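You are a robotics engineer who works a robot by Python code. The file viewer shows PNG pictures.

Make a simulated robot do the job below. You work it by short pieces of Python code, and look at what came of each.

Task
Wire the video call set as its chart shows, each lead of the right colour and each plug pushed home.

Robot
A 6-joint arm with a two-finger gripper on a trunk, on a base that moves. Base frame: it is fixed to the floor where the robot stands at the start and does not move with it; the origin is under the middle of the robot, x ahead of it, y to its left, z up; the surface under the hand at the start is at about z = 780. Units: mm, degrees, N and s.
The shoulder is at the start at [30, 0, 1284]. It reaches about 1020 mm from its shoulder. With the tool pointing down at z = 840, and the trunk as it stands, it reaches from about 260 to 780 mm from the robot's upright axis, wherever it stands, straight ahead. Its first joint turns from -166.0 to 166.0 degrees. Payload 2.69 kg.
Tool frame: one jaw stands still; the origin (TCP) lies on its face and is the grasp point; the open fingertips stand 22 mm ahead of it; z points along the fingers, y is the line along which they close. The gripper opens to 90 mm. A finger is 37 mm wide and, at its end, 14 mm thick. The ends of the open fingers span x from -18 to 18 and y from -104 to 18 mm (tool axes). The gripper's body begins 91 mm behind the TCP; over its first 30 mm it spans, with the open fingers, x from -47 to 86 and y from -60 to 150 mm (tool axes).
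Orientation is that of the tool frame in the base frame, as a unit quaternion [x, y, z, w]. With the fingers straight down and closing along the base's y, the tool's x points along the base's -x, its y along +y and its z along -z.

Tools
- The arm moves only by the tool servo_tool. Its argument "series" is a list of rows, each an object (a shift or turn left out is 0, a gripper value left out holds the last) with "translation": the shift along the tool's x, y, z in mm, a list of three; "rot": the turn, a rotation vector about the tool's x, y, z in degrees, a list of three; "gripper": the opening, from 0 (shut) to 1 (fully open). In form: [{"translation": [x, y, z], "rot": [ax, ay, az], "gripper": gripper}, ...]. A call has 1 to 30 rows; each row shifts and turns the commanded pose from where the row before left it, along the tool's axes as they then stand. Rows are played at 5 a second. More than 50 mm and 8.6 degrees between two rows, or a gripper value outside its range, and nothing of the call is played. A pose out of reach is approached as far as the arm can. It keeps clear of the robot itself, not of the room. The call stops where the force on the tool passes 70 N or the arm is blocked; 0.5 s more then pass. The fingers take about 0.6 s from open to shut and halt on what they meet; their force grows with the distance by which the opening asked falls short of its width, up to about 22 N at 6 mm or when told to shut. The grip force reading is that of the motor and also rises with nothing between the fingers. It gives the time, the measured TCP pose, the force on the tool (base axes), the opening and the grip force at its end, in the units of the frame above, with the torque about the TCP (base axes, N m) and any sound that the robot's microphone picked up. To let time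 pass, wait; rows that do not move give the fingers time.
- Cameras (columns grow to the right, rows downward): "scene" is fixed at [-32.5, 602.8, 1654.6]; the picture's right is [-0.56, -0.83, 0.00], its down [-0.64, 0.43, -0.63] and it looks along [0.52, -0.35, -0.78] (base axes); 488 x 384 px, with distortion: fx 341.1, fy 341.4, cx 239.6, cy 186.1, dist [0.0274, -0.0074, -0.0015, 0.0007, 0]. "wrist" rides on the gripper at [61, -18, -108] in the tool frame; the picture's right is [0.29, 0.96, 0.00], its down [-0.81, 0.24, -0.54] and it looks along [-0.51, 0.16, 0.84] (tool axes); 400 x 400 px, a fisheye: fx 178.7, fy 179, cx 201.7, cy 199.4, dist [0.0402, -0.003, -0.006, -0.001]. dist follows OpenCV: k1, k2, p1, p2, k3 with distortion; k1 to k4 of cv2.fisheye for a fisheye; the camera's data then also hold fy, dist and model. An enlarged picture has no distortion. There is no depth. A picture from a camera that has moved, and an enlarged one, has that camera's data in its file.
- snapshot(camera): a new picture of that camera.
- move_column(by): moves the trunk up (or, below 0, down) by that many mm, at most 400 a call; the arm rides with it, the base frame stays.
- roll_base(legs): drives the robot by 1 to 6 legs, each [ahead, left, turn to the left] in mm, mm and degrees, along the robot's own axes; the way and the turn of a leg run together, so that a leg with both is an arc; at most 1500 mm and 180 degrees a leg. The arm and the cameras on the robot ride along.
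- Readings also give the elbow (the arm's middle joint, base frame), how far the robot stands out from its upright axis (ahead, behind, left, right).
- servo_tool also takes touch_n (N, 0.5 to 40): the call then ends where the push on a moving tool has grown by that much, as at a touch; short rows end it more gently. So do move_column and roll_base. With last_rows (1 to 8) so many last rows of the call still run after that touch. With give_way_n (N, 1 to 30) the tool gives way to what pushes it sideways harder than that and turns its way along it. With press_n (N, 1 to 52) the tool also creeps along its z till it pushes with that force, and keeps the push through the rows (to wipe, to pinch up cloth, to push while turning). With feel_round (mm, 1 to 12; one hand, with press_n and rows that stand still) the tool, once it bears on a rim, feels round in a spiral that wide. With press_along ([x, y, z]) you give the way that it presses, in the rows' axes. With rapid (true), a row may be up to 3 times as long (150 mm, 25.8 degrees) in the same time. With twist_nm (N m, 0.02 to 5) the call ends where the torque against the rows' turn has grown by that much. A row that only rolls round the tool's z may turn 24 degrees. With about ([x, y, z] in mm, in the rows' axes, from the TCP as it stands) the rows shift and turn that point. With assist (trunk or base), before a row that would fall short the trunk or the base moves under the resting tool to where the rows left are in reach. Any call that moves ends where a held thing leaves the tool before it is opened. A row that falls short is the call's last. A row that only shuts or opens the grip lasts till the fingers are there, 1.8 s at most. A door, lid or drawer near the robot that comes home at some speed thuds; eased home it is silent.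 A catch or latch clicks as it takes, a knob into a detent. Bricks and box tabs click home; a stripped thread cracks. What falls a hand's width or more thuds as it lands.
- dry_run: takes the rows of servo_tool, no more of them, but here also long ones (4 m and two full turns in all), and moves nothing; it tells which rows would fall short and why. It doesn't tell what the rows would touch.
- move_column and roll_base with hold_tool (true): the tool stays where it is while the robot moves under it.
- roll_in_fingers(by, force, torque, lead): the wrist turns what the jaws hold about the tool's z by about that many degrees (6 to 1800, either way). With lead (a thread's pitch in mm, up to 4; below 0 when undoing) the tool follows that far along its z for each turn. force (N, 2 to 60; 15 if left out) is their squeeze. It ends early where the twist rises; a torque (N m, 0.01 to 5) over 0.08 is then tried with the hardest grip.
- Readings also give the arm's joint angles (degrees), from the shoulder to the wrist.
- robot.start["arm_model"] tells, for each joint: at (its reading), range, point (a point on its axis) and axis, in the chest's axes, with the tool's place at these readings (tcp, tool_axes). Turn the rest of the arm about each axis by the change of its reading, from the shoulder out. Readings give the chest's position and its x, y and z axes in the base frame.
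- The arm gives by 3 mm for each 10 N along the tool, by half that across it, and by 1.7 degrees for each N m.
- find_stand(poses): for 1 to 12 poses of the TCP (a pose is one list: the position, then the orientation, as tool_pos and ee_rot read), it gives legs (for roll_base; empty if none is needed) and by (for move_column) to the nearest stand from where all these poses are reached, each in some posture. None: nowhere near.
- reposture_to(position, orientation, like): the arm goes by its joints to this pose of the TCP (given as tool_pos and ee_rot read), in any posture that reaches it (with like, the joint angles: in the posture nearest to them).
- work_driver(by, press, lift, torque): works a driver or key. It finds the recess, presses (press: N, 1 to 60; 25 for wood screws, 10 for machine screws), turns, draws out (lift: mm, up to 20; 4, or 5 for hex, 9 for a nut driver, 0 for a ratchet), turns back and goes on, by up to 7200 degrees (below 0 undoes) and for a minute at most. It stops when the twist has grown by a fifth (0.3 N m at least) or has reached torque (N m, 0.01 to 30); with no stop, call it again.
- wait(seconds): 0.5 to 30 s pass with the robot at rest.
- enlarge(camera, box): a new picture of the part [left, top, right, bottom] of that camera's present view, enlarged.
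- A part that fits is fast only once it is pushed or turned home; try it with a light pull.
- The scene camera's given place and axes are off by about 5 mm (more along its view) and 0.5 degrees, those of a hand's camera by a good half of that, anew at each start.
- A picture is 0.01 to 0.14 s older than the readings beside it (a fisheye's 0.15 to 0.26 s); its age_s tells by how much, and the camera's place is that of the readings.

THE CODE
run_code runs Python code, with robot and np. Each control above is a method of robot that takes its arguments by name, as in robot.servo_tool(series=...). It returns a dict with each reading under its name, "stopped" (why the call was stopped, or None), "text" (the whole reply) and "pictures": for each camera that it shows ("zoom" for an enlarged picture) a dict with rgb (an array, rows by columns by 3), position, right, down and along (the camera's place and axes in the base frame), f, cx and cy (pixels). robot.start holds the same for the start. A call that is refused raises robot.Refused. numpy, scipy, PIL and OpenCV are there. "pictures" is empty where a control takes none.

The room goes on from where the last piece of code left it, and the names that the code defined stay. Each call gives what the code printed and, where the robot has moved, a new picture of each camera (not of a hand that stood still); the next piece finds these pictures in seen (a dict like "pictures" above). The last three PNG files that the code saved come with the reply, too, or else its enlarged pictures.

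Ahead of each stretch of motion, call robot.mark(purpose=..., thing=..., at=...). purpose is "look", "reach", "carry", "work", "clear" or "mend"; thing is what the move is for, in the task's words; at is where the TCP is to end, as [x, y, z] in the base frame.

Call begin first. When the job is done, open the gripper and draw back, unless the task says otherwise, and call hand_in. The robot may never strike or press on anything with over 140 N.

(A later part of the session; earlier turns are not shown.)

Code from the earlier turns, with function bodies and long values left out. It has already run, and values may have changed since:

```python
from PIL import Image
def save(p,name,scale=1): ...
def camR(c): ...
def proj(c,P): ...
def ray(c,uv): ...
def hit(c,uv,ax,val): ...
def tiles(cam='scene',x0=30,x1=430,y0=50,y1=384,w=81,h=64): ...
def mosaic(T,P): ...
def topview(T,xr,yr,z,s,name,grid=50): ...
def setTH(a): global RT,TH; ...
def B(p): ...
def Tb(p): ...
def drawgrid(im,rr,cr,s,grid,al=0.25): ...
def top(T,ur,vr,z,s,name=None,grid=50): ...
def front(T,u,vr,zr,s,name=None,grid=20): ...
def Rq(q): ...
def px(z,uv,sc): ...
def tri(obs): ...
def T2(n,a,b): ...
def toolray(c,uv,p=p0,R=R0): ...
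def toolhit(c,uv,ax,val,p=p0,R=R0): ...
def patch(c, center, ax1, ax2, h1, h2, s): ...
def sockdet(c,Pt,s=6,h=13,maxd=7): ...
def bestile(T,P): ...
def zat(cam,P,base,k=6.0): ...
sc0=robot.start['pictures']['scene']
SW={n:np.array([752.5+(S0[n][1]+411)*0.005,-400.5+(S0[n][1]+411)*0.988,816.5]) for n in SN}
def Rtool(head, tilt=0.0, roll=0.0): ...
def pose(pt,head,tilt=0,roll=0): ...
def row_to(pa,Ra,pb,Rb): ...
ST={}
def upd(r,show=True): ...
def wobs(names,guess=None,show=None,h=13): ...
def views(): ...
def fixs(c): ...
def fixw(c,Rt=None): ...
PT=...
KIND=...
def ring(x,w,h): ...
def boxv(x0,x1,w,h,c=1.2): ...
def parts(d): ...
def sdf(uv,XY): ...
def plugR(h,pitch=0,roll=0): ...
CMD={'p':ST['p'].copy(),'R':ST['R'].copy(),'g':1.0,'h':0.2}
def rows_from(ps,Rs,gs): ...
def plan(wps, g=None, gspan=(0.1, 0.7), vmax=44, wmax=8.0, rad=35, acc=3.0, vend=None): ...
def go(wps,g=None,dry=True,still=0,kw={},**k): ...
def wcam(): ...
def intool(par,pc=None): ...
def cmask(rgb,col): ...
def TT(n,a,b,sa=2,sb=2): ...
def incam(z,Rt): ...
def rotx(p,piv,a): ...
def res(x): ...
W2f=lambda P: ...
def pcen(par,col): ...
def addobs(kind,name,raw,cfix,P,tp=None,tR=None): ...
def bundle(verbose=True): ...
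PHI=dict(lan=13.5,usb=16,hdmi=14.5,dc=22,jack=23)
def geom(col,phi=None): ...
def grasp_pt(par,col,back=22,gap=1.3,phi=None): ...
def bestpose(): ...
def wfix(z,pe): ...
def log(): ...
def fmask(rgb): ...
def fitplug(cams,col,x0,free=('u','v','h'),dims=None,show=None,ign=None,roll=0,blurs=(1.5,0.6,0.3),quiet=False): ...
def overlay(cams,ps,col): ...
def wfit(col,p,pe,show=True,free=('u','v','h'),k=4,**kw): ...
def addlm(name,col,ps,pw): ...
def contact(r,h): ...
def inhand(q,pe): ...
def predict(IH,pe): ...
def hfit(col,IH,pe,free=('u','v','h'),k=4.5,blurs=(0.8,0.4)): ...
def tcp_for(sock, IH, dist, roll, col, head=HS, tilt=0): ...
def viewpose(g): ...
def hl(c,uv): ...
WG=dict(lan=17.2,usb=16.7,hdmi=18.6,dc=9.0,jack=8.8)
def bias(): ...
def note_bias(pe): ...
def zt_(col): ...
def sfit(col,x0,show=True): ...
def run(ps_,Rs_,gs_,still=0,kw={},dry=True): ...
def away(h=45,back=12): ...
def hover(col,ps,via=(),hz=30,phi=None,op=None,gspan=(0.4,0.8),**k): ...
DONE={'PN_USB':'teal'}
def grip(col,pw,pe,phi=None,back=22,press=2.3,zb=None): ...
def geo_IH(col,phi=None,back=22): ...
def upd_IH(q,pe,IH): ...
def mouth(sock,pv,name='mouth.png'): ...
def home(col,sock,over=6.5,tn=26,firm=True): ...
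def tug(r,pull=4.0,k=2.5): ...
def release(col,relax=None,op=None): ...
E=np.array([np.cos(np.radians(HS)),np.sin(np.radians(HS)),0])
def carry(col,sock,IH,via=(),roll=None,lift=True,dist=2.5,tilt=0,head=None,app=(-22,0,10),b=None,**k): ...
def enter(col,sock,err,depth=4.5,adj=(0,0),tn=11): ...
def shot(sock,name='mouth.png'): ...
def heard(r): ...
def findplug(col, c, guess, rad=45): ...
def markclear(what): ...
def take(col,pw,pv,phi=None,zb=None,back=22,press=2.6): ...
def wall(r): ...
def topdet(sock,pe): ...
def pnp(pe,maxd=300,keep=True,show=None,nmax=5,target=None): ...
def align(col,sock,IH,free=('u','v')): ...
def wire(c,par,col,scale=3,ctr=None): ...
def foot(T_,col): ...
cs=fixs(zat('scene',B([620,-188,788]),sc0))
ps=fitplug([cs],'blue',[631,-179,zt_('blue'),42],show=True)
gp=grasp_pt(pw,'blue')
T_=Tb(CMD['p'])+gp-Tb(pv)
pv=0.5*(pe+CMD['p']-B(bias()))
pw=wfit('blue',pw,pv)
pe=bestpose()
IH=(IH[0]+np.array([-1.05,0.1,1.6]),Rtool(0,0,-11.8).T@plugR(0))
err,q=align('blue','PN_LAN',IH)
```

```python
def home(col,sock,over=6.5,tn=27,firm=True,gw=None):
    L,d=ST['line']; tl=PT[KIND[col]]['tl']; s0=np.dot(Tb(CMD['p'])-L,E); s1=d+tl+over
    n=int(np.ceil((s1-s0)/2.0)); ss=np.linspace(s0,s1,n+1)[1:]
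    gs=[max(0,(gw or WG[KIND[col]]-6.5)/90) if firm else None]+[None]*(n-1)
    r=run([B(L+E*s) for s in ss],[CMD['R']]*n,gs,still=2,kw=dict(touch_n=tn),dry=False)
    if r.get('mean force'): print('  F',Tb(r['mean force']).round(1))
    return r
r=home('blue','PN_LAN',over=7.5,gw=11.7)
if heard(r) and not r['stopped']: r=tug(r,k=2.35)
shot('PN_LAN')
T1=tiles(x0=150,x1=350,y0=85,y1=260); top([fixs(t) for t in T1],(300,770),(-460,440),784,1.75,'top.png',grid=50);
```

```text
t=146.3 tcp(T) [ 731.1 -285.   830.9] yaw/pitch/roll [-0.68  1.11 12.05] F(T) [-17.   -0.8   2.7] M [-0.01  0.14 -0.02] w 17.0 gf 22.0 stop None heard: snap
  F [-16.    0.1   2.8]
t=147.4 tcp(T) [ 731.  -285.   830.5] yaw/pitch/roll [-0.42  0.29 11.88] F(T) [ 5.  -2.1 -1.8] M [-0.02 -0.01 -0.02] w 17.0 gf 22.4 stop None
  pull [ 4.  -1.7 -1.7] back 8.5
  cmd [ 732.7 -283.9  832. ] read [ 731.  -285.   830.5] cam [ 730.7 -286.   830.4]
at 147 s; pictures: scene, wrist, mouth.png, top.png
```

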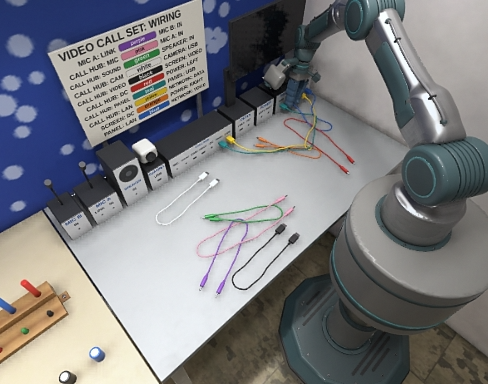

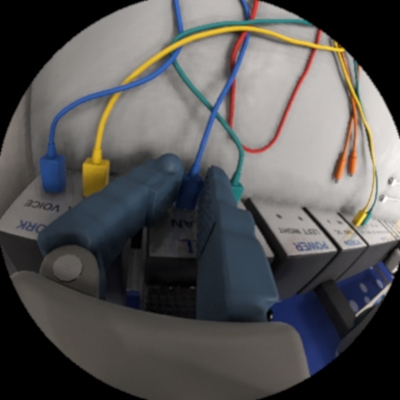

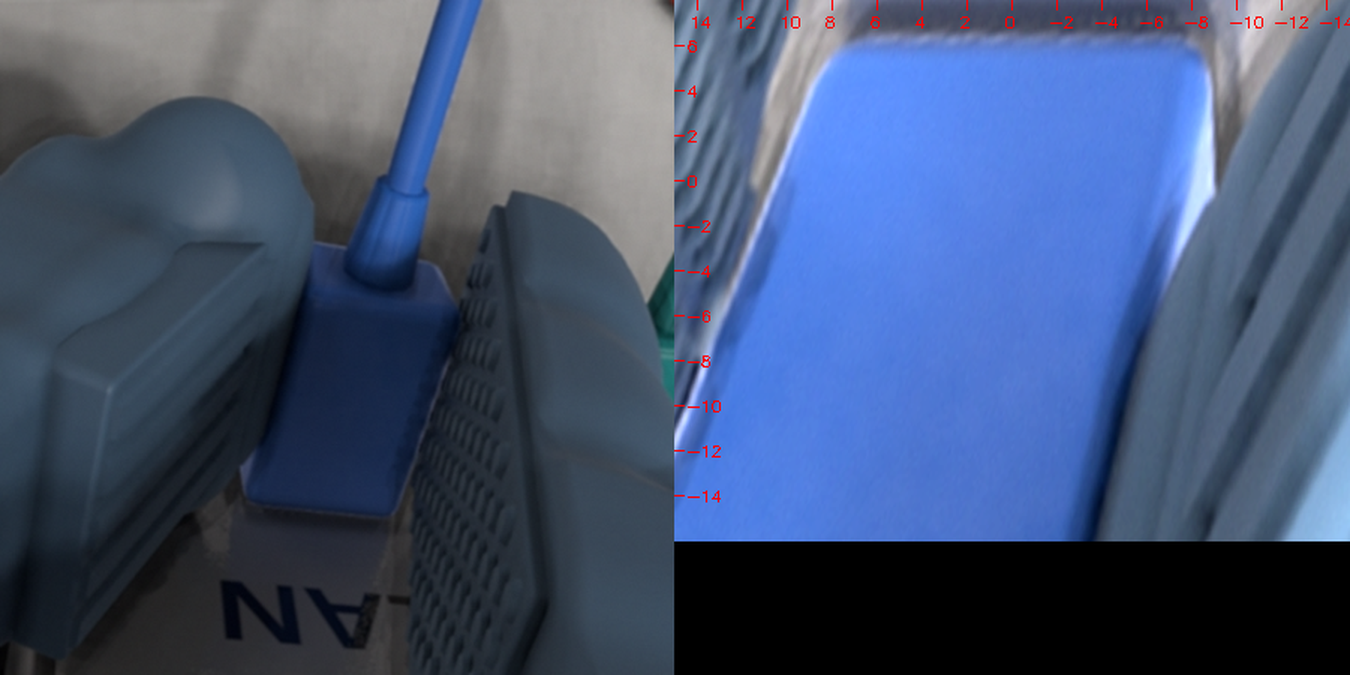

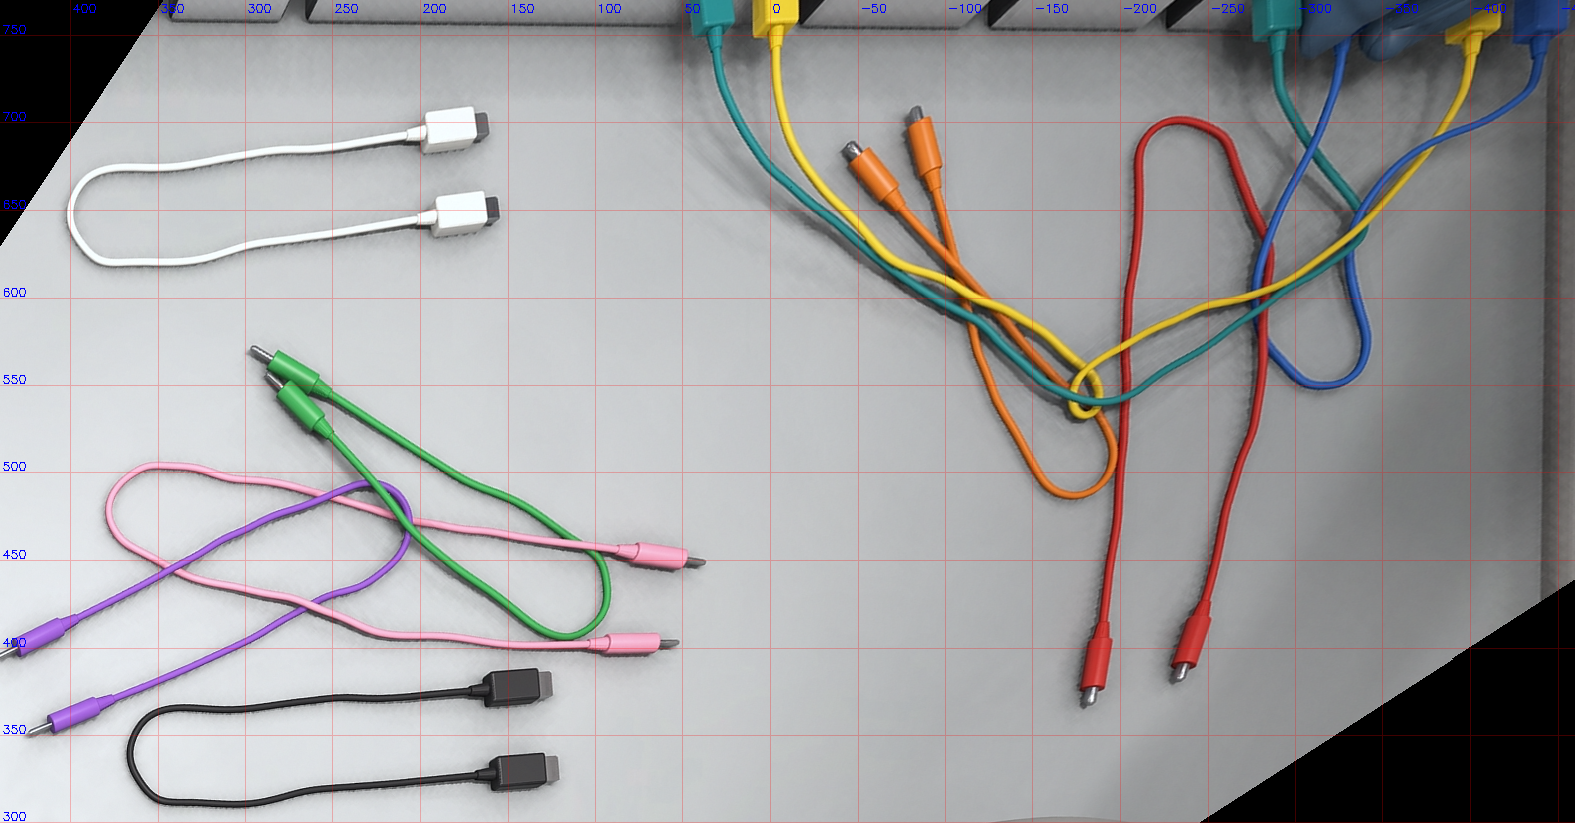

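```python
DONE['PN_LAN']='blue'
PT['dc'].update(W=11.3,H=11.3); WG['dc']=8.6; WG['jack']=8.3
def grip(col,pw,pe,phi=None,back=22,press=2.3,zb=None,squeeze=2.8):
    k=KIND[col]; phi=PHI[k] if phi is None else phi; wg=WG[k]; rnd=PT[k]['rnd']
    gp=grasp_pt(pw,col,phi=phi,back=back,gap=1.2)
    T_=Tb(CMD['p'])+gp-Tb(pe); T_[2]=gp[2]+(bias()[2] if zb is None else zb)
    z1=2.6 if rnd else 0.8
    ps_,Rs_,gs_,Q=plan([(T_+[0,0,14],pw['h'],0,-phi),(T_+[0,0,z1],pw['h'],0,-phi)],vmax=13,acc=2,rad=8)
    ps_+=[B(T_+[0,0,z1-1.6]),B(T_+[0,0,-press])]; Rs_+=[Rs_[-1]]*2; gs_+=[None,(wg+1.9)/90]
    r=run(ps_,Rs_,gs_,still=2); CMD.update(h=pw['h'],roll=-phi,tilt=0); contact(r,pw['h'])
    fz=r['mean force'][2]
    if fz<4:
        ps_=[CMD['p']+[0,0,-(7-fz)*0.33]]; r=run(ps_,[CMD['R']],[None],still=2,dry=False); contact(r,pw['h']); fz=r['mean force'][2]
    ST['zc']=CMD['p'][2]+fz*0.3; print('  contact at cmd z %.1f, zb %.1f'%(ST['zc'],ST['zc']-gp[2]))
    r=upd(robot.servo_tool(series=[{'gripper':(wg-squeeze)/90},{}])); CMD['g']=(wg-squeeze)/90
    return r
ps=sfit('orange',[700,-84,10])
markclear('blue plug in PANEL: LAN')
release('blue',op=22.5)
robot.mark(purpose='reach',thing='orange lead, first plug',at=[float(x) for x in B(grasp_pt(ps,'orange'))])
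pw=hover('orange',ps,via=away()+[([690,-190,885],5,0,-19)],hz=22)
pv=pnp(ST['pe'],nmax=3,keep=False); pw=wfit('orange',pw,pv)
Image.fromarray(np.hstack([ps['im'],pw['im']])).save('fit.png')
```

```text
orange {'u': 696.79, 'v': -82.17, 'h': 14.23, 'rms': 0.08}
t=148.4 tcp(T) [ 728.3 -283.7  831.2] yaw/pitch/roll [-0.42  0.29 11.88] F(T) [ 0.1 -0.5  0.4] M [-0.04  0.01 -0.02] w 22.8 gf 0.0 stop None
t=151.1 tcp(T) [674.1 -86.3 822.4] yaw/pitch/roll [14.03  0.29 25.52] F(T) [-0.9  0.5  0.4] M [0.02 0.03 0.  ] w 14.9 gf 0.0 stop None
  bias [4.2 1.8 1.1] mean [3.3 1.9 0.5]
orange {'u': 697.57, 'v': -81.96, 'h': 18.6, 'rms': 0.06}
  pnp ['S_DC'] shift [-0.39  0.5  -0.08] rot [0.01 0.01 0.02] cost 0.5
orange {'u': 697.08, 'v': -81.48, 'h': 18.54, 'rms': 0.06}
at 151 s; pictures: scene, wrist, fit.png
```

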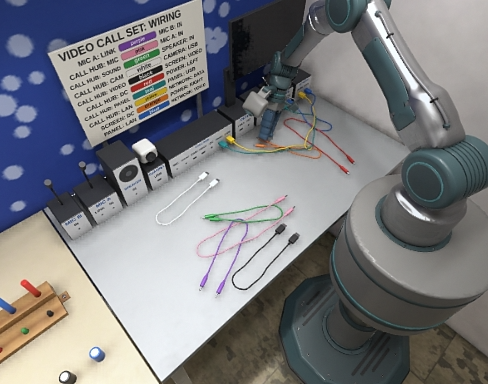

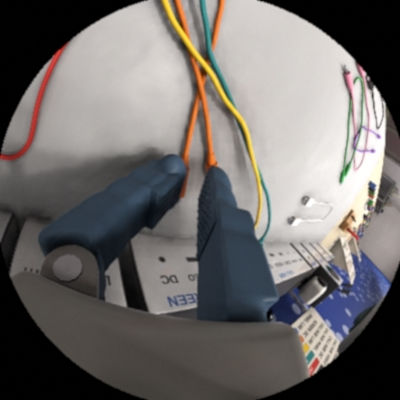

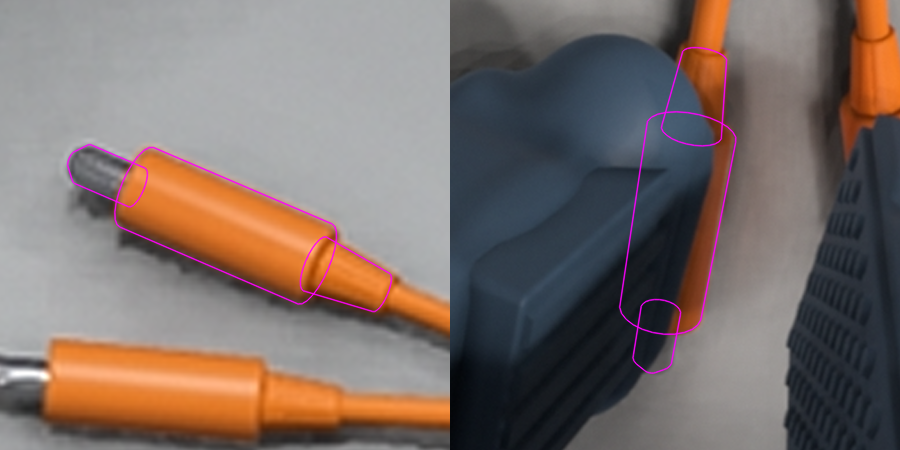

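```python
cs=dict(ps['c']); d_=pcen(pw,'orange')-pcen(ps,'orange'); cs['position']=cs['position']+d_
pj=fitplug([cs,pw['c']],'orange',[pw['u'],pw['v'],pw['z'],16.5,0],free=('u','v','h','pitch'),ign=[None,fmask(pw['c']['rgb'])],show=True,blurs=(0.6,0.3))
Image.fromarray(pj['im']).save('fit.png')
p2=fitplug([ps['c']],'orange',[678,-48,zt_('orange'),42])
def rel(p,P):
    a=np.radians(p['h']); d=np.array(P[:2])-[p['u'],p['v']]; return np.round([d@[np.cos(a),np.sin(a)],d@[-np.sin(a),np.cos(a)]],1)
for s in (0,13,27,37,50):
    a=np.radians(p2['h']); print(s,rel(dict(ps,h=pj['h']),[p2['u']-s*np.cos(a),p2['v']-s*np.sin(a)]))
```

```text
orange {'u': 697.21, 'v': -81.55, 'h': 17.77, 'pitch': -1.02, 'rms': 0.08}
orange {'u': 678.89, 'v': -47.98, 'h': 38.71, 'rms': 0.1}
0 [-6.6 38. ]
13 [-18.8  33.4]
27 [-31.8  28.4]
37 [-41.2  24.8]
50 [-53.3  20.2]
at 151 s; pictures: fit.png
```

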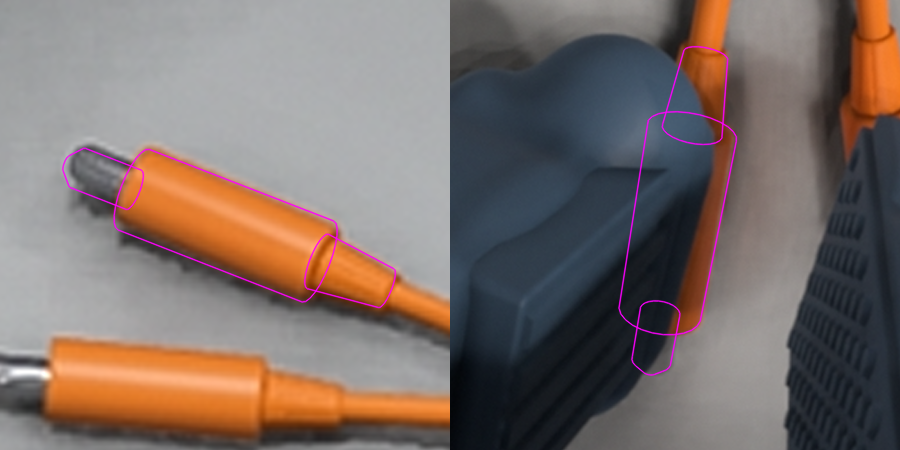

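```python
pw['h']=16.7; pw['v']-=0.4
IH=take('orange',pw,pv,zb=0.0)
za=zat('wrist',ST['p']+ST['R']@np.array([-8,-8,13.]),ST['w'],k=4.5); save(za,'za.png',2)
```

```text
t=152.8 tcp(T) [675.6 -89.  799.8] yaw/pitch/roll [16.97  0.18 25.15] F(T) [-0.9 -1.1  7.4] M [-0.14 -0.1  -0.04] w 8.4 gf 0.1 stop None
  F fwd/left/up [-1.9 -1.   6.3] contact fwd 15.3 left -21.9
  contact at cmd z 799.7, zb -0.7
t=153.6 tcp(T) [675.6 -88.9 799.7] yaw/pitch/roll [16.84  0.12 25.02] F(T) [-1.5 -5.1  5.9] M [-0.01 -0.05 -0.04] w 7.3 gf 12.4 stop None
orange {'u': 697.97, 'v': -79.65, 'rms': 0.09}
  predicted {'u': 696.65, 'v': -81.83, 'z': 785.85, 'h': 16.84, 'pitch': 0.12, 'roll': -0.18}
  in hand [-23.89  -3.68  13.02]
at 154 s; pictures: scene, wrist, fit.png, za.png
```

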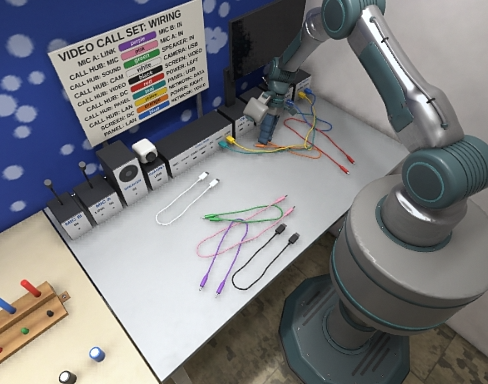

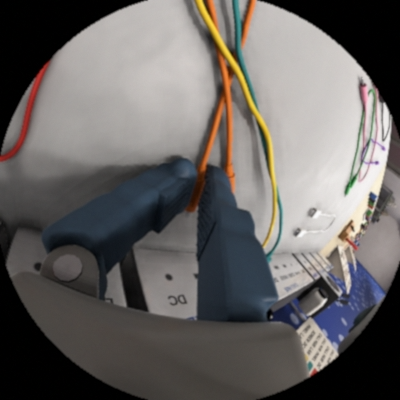

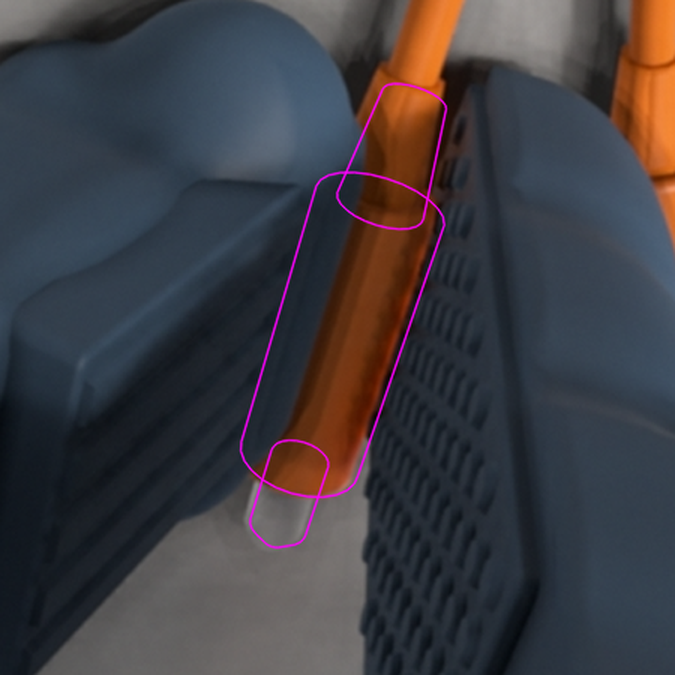

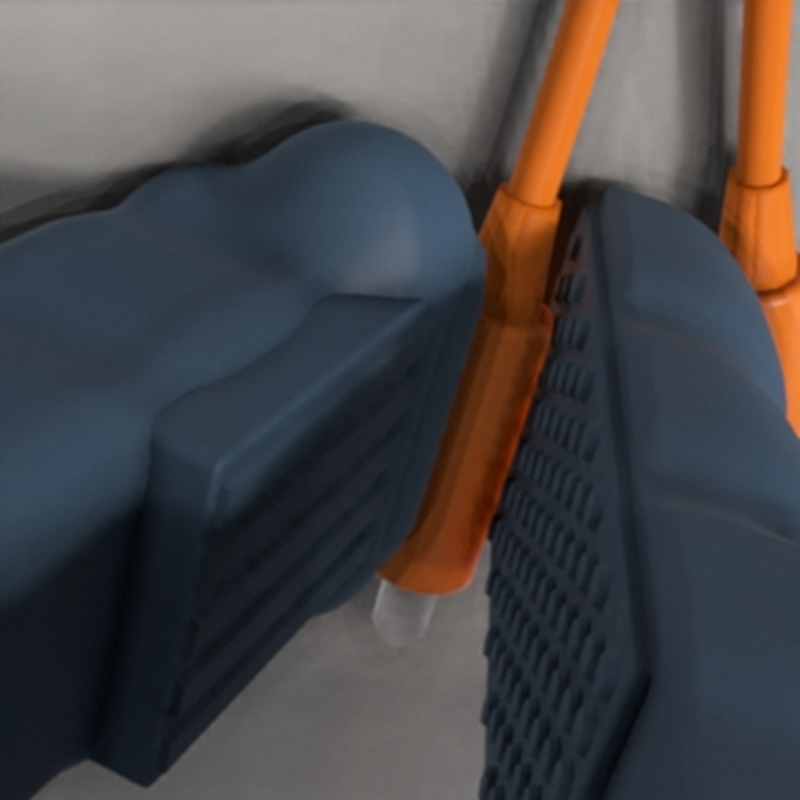

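```python
WG['dc']=7.5; WG['jack']=7.2; PT['dc'].update(W=11,H=11)
def parts(d):
    L=d['L']
    body=np.vstack([ring(0,d['W'],d['W']),ring(-L,d['W'],d['W'])]) if d['rnd'] else boxv(-L,0,d['W'],d['H'],1.6)
    rel=np.vstack([ring(-L,8.2,8.2),ring(-L-10,5.8,5.8)])
    cab=np.vstack([ring(-L-10,4.2,4.2),ring(-L-18,4.2,4.2)])
    ch=1.0 if not d['rnd'] else d['tw']*0.25
    if d['rnd']: tip=np.vstack([ring(0,d['tw'],d['tw']),ring(d['tl']-ch,d['tw'],d['tw']),ring(d['tl'],d['tw']-2*ch,d['tw']-2*ch)])
    else: tip=np.vstack([boxv(0,d['tl']-ch,d['tw'],d['th'],0.01),boxv(0,d['tl'],d['tw']-2*ch,d['th']-2*ch,0.01)])
    return body,rel,cab,tip
IH=(np.array([-23.5,-4.7,13.2]),IH[1])
robot.mark(purpose='carry',thing='orange lead, first plug to POWER: RIGHT',at=[float(x) for x in B(tcp_for('P_RIGHT',IH,-10,-25.5,'orange'))])
r=carry('orange','P_RIGHT',IH,via=[([680,-140,845],6,0,-25.5)],b=(3.2,1.6,0.3),dist=3.5,app=(-18,0,6),vmax=34)
err,q=align('orange','P_RIGHT',IH)
Image.fromarray(wire(q['c'],q,'orange')).save('fit.png')
```

```text
t=155.5 tcp(T) [ 715.  -186.8  831.8] yaw/pitch/roll [-0.46  0.25 25.39] F(T) [-0.1  0.9 -0.6] M [-0.01 -0.01 -0.02] w 7.3 gf 12.7 stop None
  bias [ 4.3  0.1 -0.5] mean [3.7 1.6 0.5]
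  pnp ['S_DC', 'S_VIDEO', 'P_RIGHT'] shift [-0.84 -0.74 -0.77] rot [-0.04  0.04  0.03] cost 2.2
orange {'u': 738.43, 'v': -186.48, 'rms': 0.06}
  predicted {'u': 737.86, 'v': -186.88, 'z': 815.82, 'h': -0.46, 'pitch': 0.25, 'roll': 0.19}
  socket - nose [ 5.09 -1.16  0.22]
at 156 s; pictures: scene, wrist, align.png, fit.png
```

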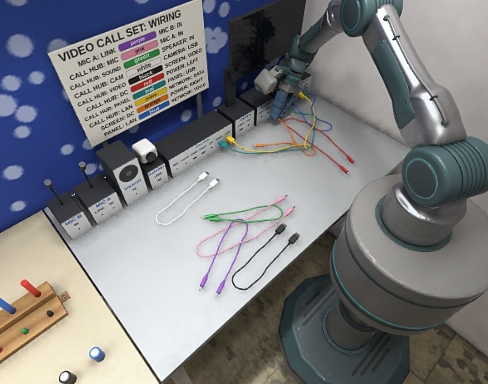

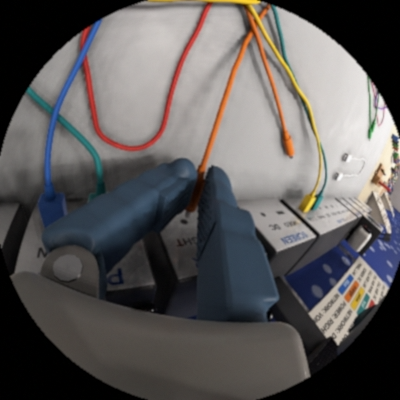

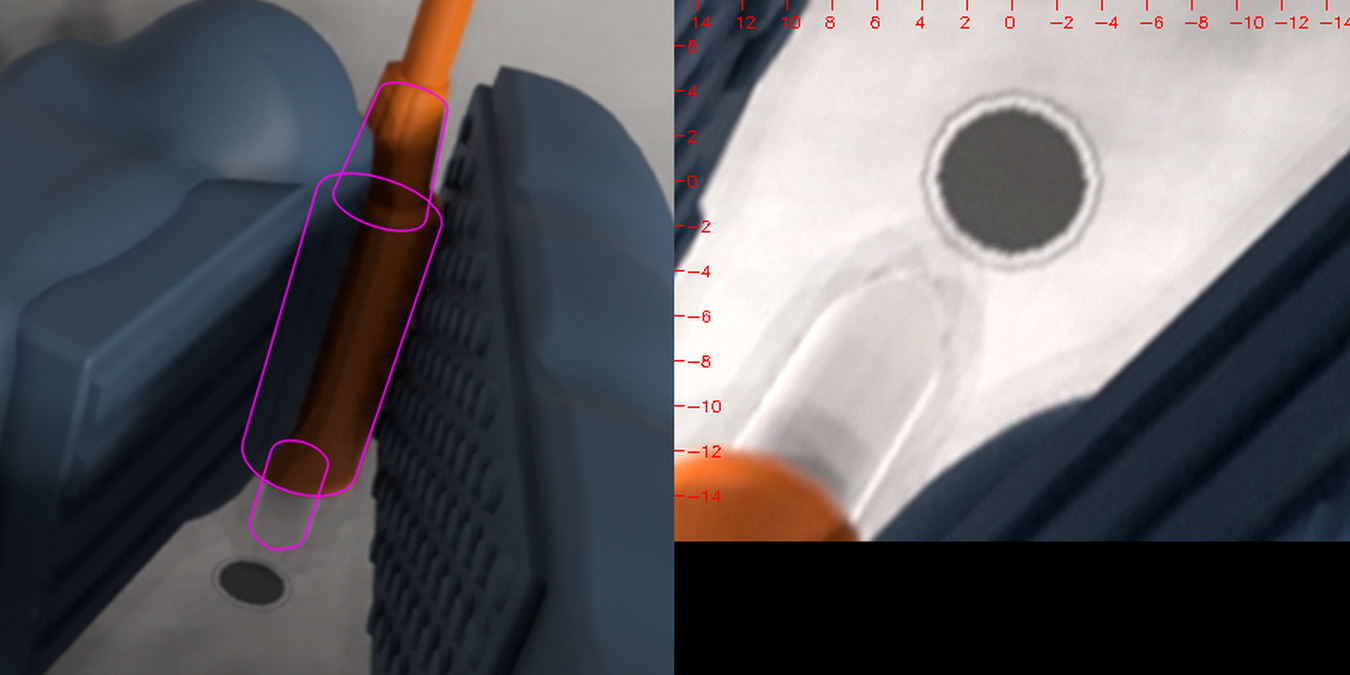

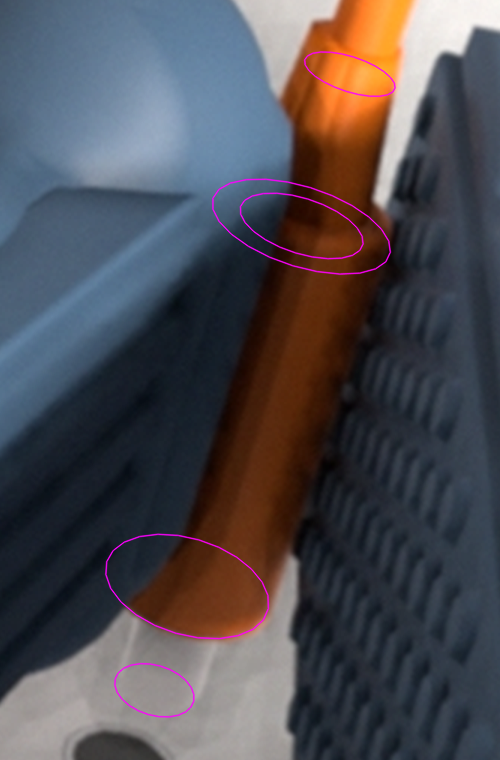

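```python
import inspect
print(PT)
robot.mark(purpose='work',thing='orange plug into POWER RIGHT',at=[float(x) for x in B(Tb(CMD['p'])+E*(err[0]+PT['dc']['tl']))])
r=enter('orange','P_RIGHT',err,depth=5)
print(r['stopped'],r['width'],r['finger_force'])
shot('P_RIGHT')
```

```text
{'lan': {'L': 26.9, 'W': 17.7, 'H': 14, 'tl': 13, 'tw': 11.7, 'th': 8, 'rnd': 0}, 'usb': {'L': 27.0, 'W': 18, 'H': 10.5, 'tl': 10, 'tw': 12, 'th': 4.5, 'rnd': 0}, 'hdmi': {'L': 27.0, 'W': 20, 'H': 10.5, 'tl': 10, 'tw': 14, 'th': 4.5, 'rnd': 0}, 'dc': {'L': 27.2, 'W': 11, 'H': 11, 'tl': 10, 'tw': 5.5, 'th': 5.5, 'rnd': 1}, 'jack': {'L': 27.2, 'W': 11, 'H': 11, 'tl': 14, 'tw': 3.5, 'th': 3.5, 'rnd': 1}}
t=157.3 tcp(T) [ 723.7 -191.2  830.8] yaw/pitch/roll [-0.39  0.58 25.52] F(T) [-8.5  1.5  1.2] M [-0.01  0.05  0.  ] w 6.7 gf 12.5 stop None
  F [-7.9 -0.2  0.5]
None 6.7 12.5
  cmd [ 729.8 -188.5  830.5] read [ 723.7 -191.2  830.8] cam [ 724.2 -189.9  828.7]
at 157 s; pictures: scene, wrist, mouth.png
```

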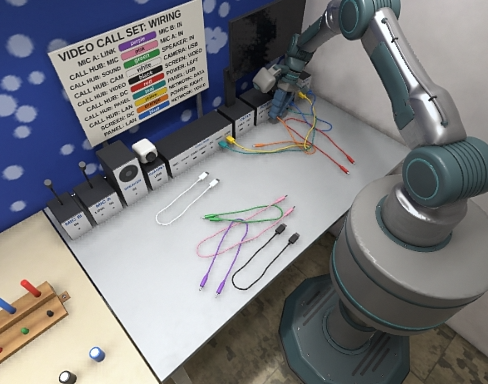

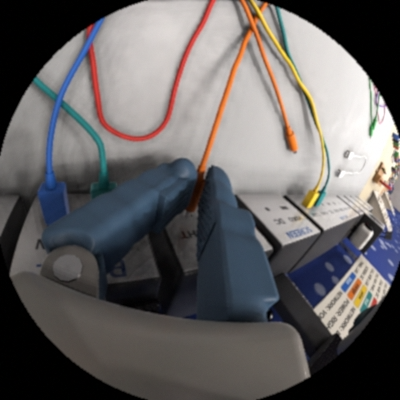

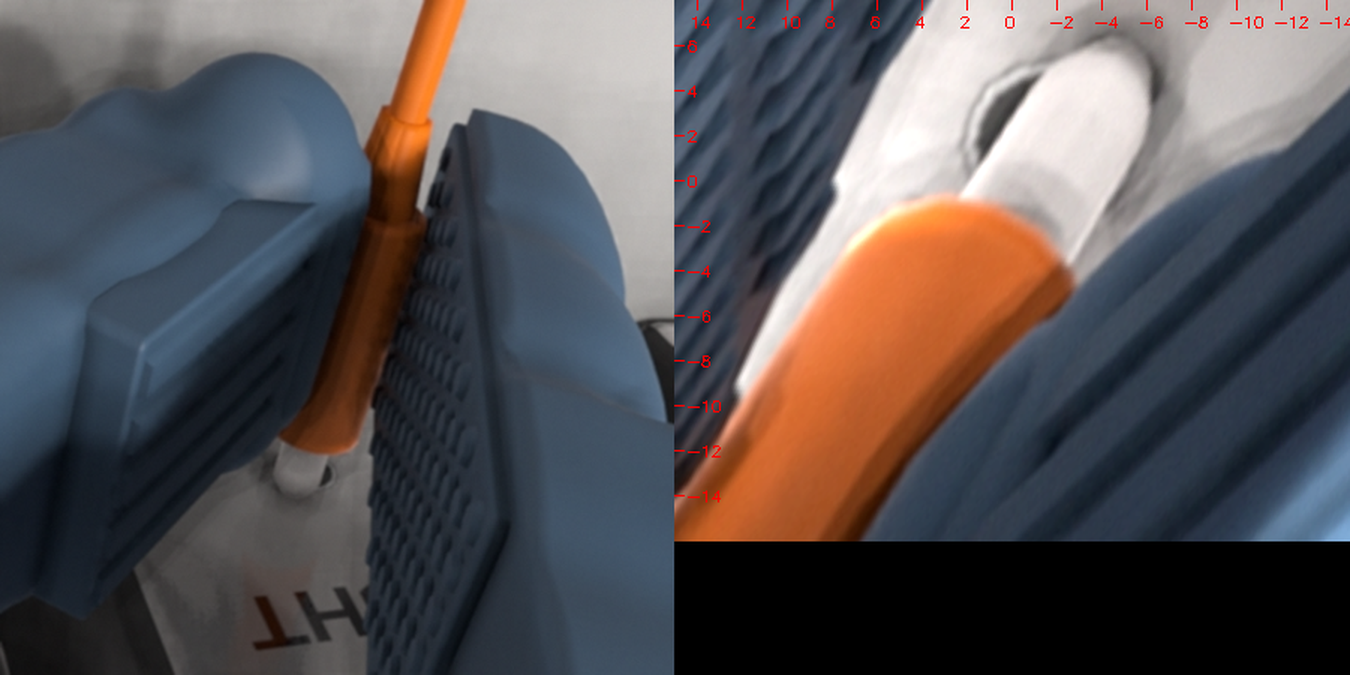

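```python
pe=bestpose(); pv=pnp(pe,keep=False)
z1=zat('scene',B(SW['P_RIGHT']+[-30,0,0]),sc0,k=6)
z2=zat('wrist',B(SW['P_RIGHT']+[-2,0,0]),ST['w'],k=6)
Image.fromarray(np.hstack([np.array(Image.fromarray(z1['rgb']).resize((600,600))),np.array(Image.fromarray(z2['rgb']).resize((600,600)))])).save('a.png')
Image.fromarray(mouth('P_RIGHT',pv)).resize((900,900),Image.LANCZOS).save('b.png')
print(Tb(wfix(ST['w'],pv)['position'])-SW['P_RIGHT'])
```

```text
  pnp ['S_DC', 'S_VIDEO'] shift [-1.1   0.57  0.05] rot [0.02 0.03 0.06] cost 2.0
[-92.20372958 -66.61887857 105.02998728]
at 157 s; pictures: a.png, b.png
```

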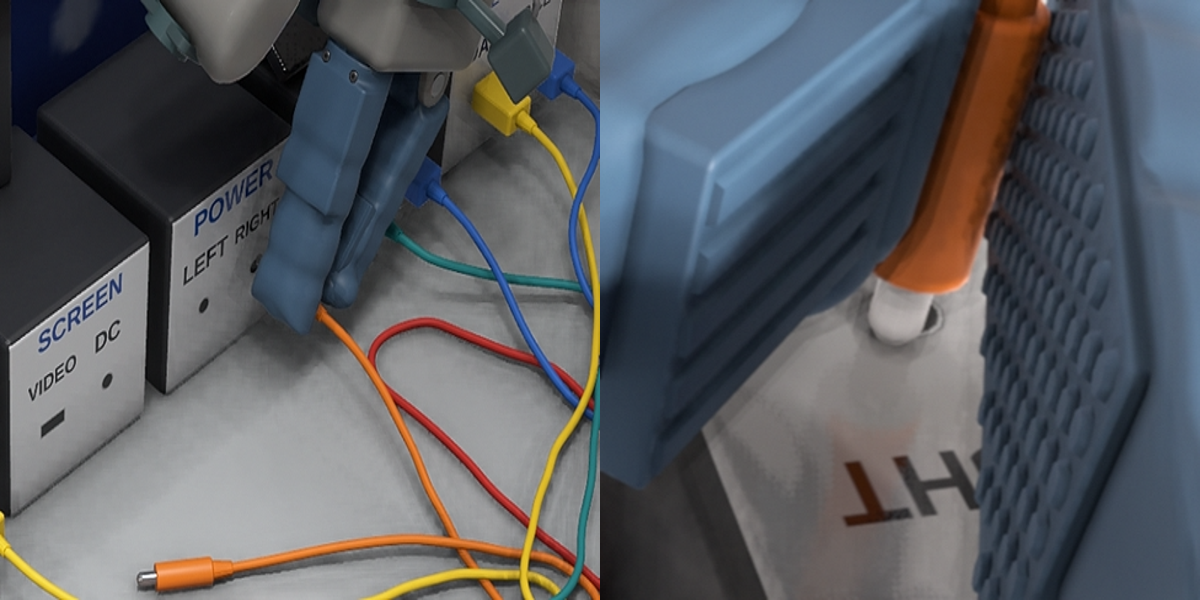

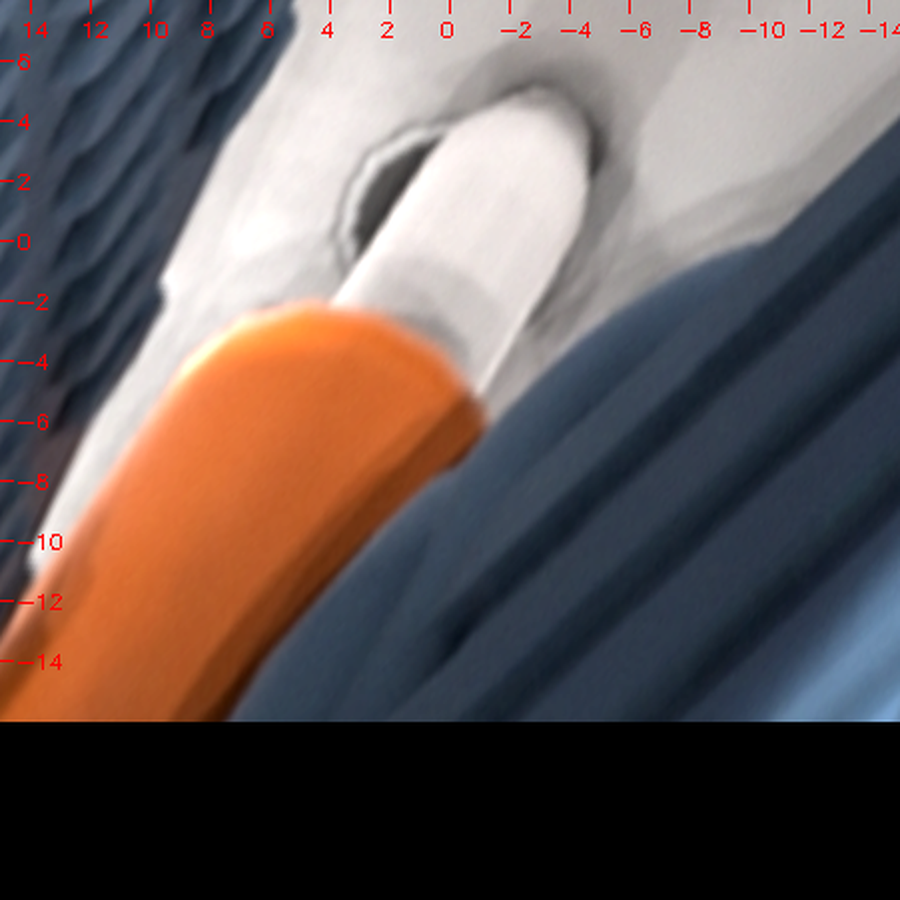

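```python
raw=zat('wrist',B(SW['P_RIGHT']+[-24,-2,3]),ST['w'],k=4.5); c=wfix(raw,pv)
ims=[]
tip=SW['P_RIGHT']+[0,-2.2,3.0]
for pit in (0,-3,-6):
    best=None
    # heading from the image: keep the axis in the same plane of sight
    for h in np.arange(-10,10,0.25):
        o=tip-Tb(plugR(h,pit)@np.array([10,0,0]))
        back=proj(c,B(o)+plugR(h,pit)@np.array([-32,0,0]))
        M=cmask(c['rgb'],'orange'); row=M[int(round(back[1]))]; xs=np.nonzero(row>0.5*row.max())[0]
        e=abs(back[0]-(xs.min()+xs.max())/2)
        if best is None or e<best[0]: best=(e,h,o)
    e,h,o=best
    par=dict(u=o[0],v=o[1],z=o[2],h=h,pitch=pit,roll=0)
    Pt_=ST['R'].T@(B(o)-pv); Pb=ST['R'].T@(B(o)+plugR(h,pit)@np.array([-27,0,0])-pv)
    print(pit,h,'shoulder in tool',Pt_.round(1),'rear',Pb.round(1))
    ims.append(wire(c,par,'orange'))
Image.fromarray(np.hstack(ims)).save('a.png')
```

```text
0 0.0 shoulder in tool [-20.9  -4.5   9.6] rear [ 6.1 -4.8  9.7]
-3 -1.25 shoulder in tool [-20.9  -4.5  10.1] rear [ 6.  -4.9 11.8]
-6 -2.75 shoulder in tool [-21.   -4.5  10.7] rear [ 5.8 -4.8 14. ]
at 157 s; pictures: a.png
```

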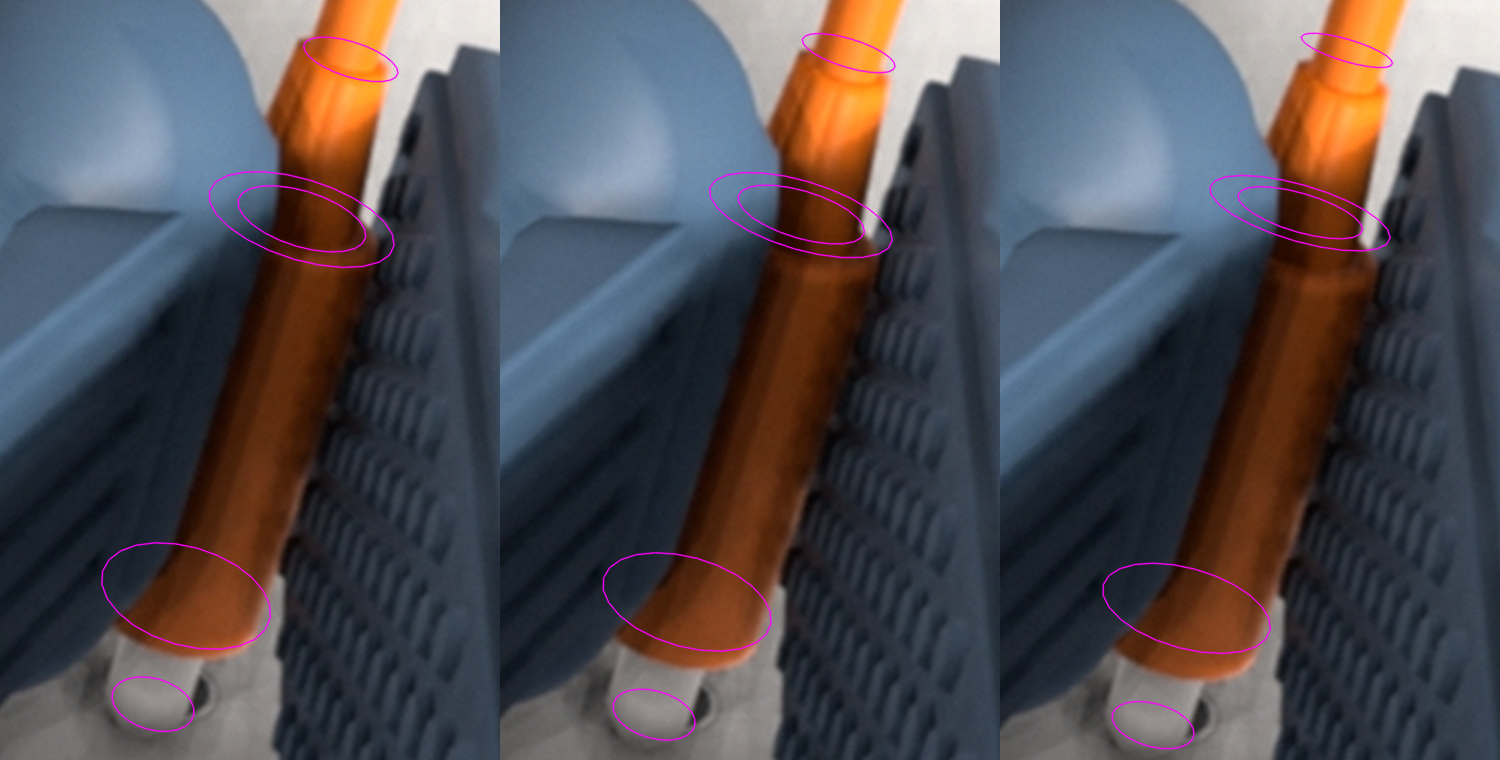

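```python
IH=(np.array([-21.2,-4.7,9.6]),IH[1])
c0=Tb(CMD['p']); tgt=c0+[-5.4,2.2,-3.0]
robot.mark(purpose='mend',thing='orange plug, line up with POWER RIGHT',at=[float(x) for x in B(tgt)])
r=run([B(c0+[-2.7,0,0]),B(c0+[-5.0,0.8,-1.1]),B(tgt)],[CMD['R']]*3,[None]*3,still=2,dry=False)
print(Tb(r['mean force']).round(1))
err,q=align('orange','P_RIGHT',IH)
```

```text
t=158.4 tcp(T) [ 721.  -186.9  828.4] yaw/pitch/roll [-0.27  0.09 25.38] F(T) [-0.3 -0.6  0.2] M [ 0.03 -0.02  0.03] w 7.4 gf 12.7 stop None
[-0.1 -0.2 -0.1]
  bias [ 3.   0.9 -0.5] mean [3.7 1.1 0.3]
  pnp ['S_DC', 'S_VIDEO', 'P_RIGHT'] shift [-1.03  0.39 -0.01] rot [0.01 0.03 0.06] cost 1.6
orange {'u': 741.53, 'v': -187.75, 'rms': 0.04}
  predicted {'u': 741.45, 'v': -186.92, 'z': 817.16, 'h': -0.27, 'pitch': 0.09, 'roll': 0.18}
  socket - nose [ 1.99  0.09 -1.15]
at 158 s; pictures: scene, wrist, align.png
```

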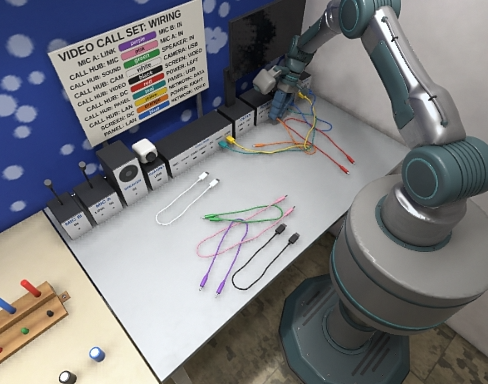

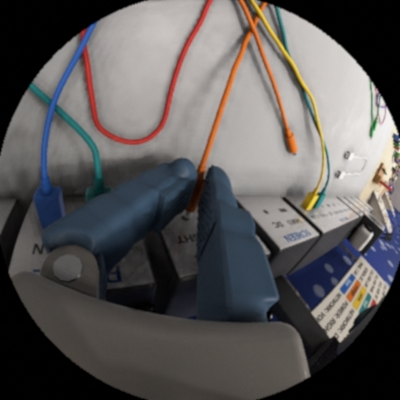

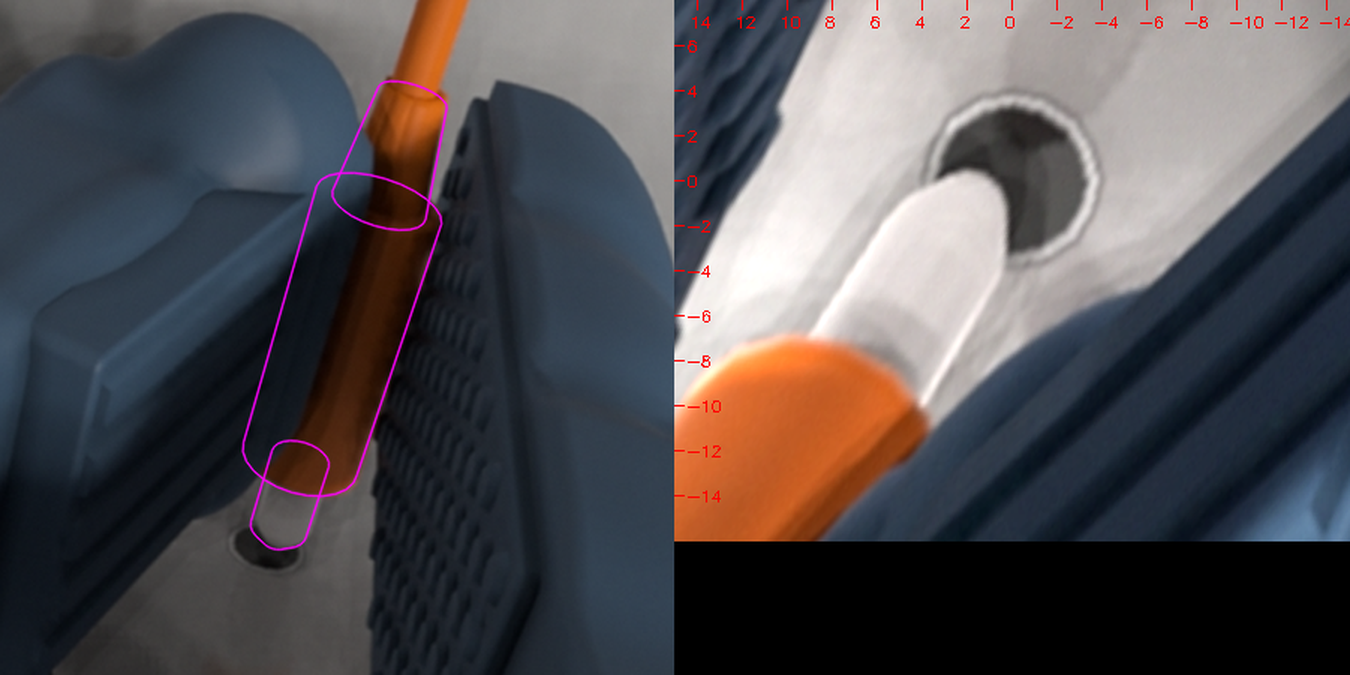

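```python
robot.mark(purpose='work',thing='orange plug into POWER RIGHT',at=[float(x) for x in B(Tb(CMD['p'])+E*(err[0]+10))])
r=enter('orange','P_RIGHT',err,depth=5,adj=(-0.6,0))
shot('P_RIGHT')
```

```text
t=160.0 tcp(T) [ 725.5 -186.6  826.4] yaw/pitch/roll [-0.24  0.19 25.5 ] F(T) [-6.2  1.2  2.5] M [ 0.   -0.05  0.04] w 6.8 gf 13.1 stop None
  F [-5.5  1.1  3.4]
  cmd [ 731.4 -186.9  826.3] read [ 725.5 -186.6  826.4] cam [ 726.9 -187.4  826.5]
at 160 s; pictures: scene, wrist, mouth.png
```

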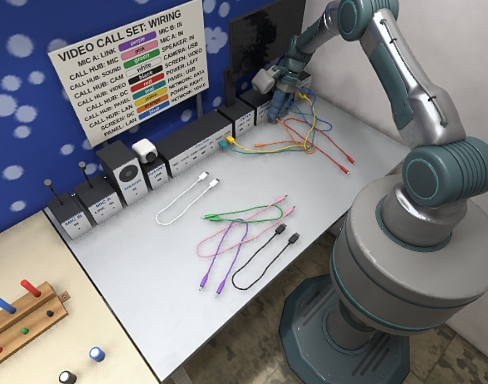

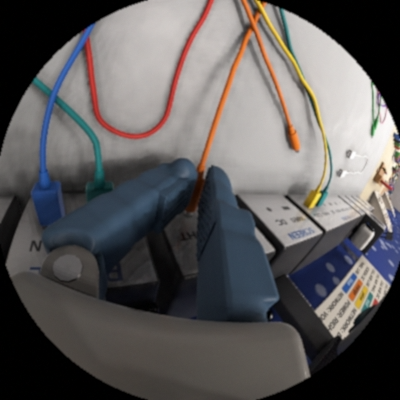

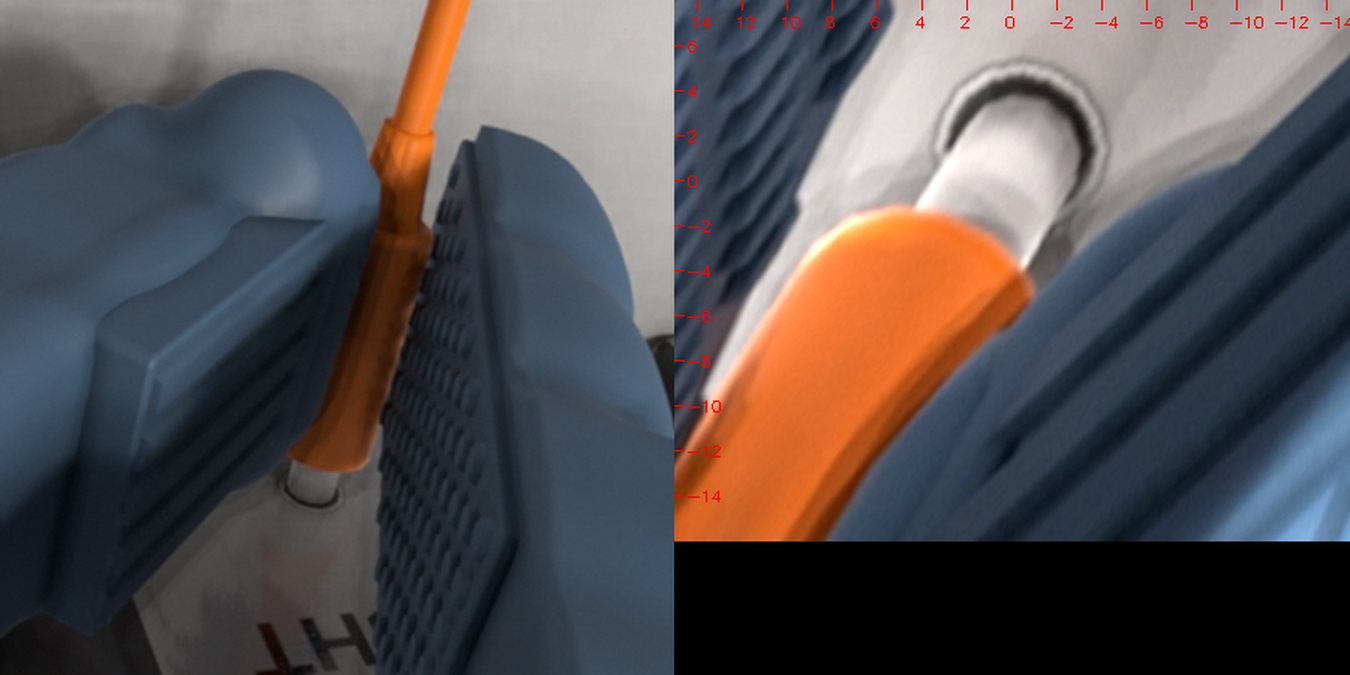

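```python
L,d=ST['line']; ST['line']=(L+[0,0.2,0.9],d)
r=home('orange','P_RIGHT',over=7.5); print(heard(r))
if heard(r):
    r=tug(r,k=2.35)
shot('P_RIGHT')
```

```text
t=162.1 tcp(T) [ 731.5 -188.2  826.6] yaw/pitch/roll [-0.14  1.1  25.7 ] F(T) [-24.1   1.1   6.5] M [0.04 0.17 0.07] w 6.8 gf 12.3 stop None heard: snap
  F [-23.6   2.    6. ]
['heard: snap']
t=163.2 tcp(T) [ 731.1 -188.   826.2] yaw/pitch/roll [-0.32 -0.14 25.47] F(T) [7.5 3.1 1.1] M [ 0.04 -0.07  0.12] w 6.8 gf 12.3 stop None
  pull [7.4 3.6 0.9] back 11.7
  cmd [ 732.1 -186.7  827.2] read [ 731.1 -188.   826.2] cam [ 733.4 -187.9  825.3]
at 163 s; pictures: scene, wrist, mouth.png
```

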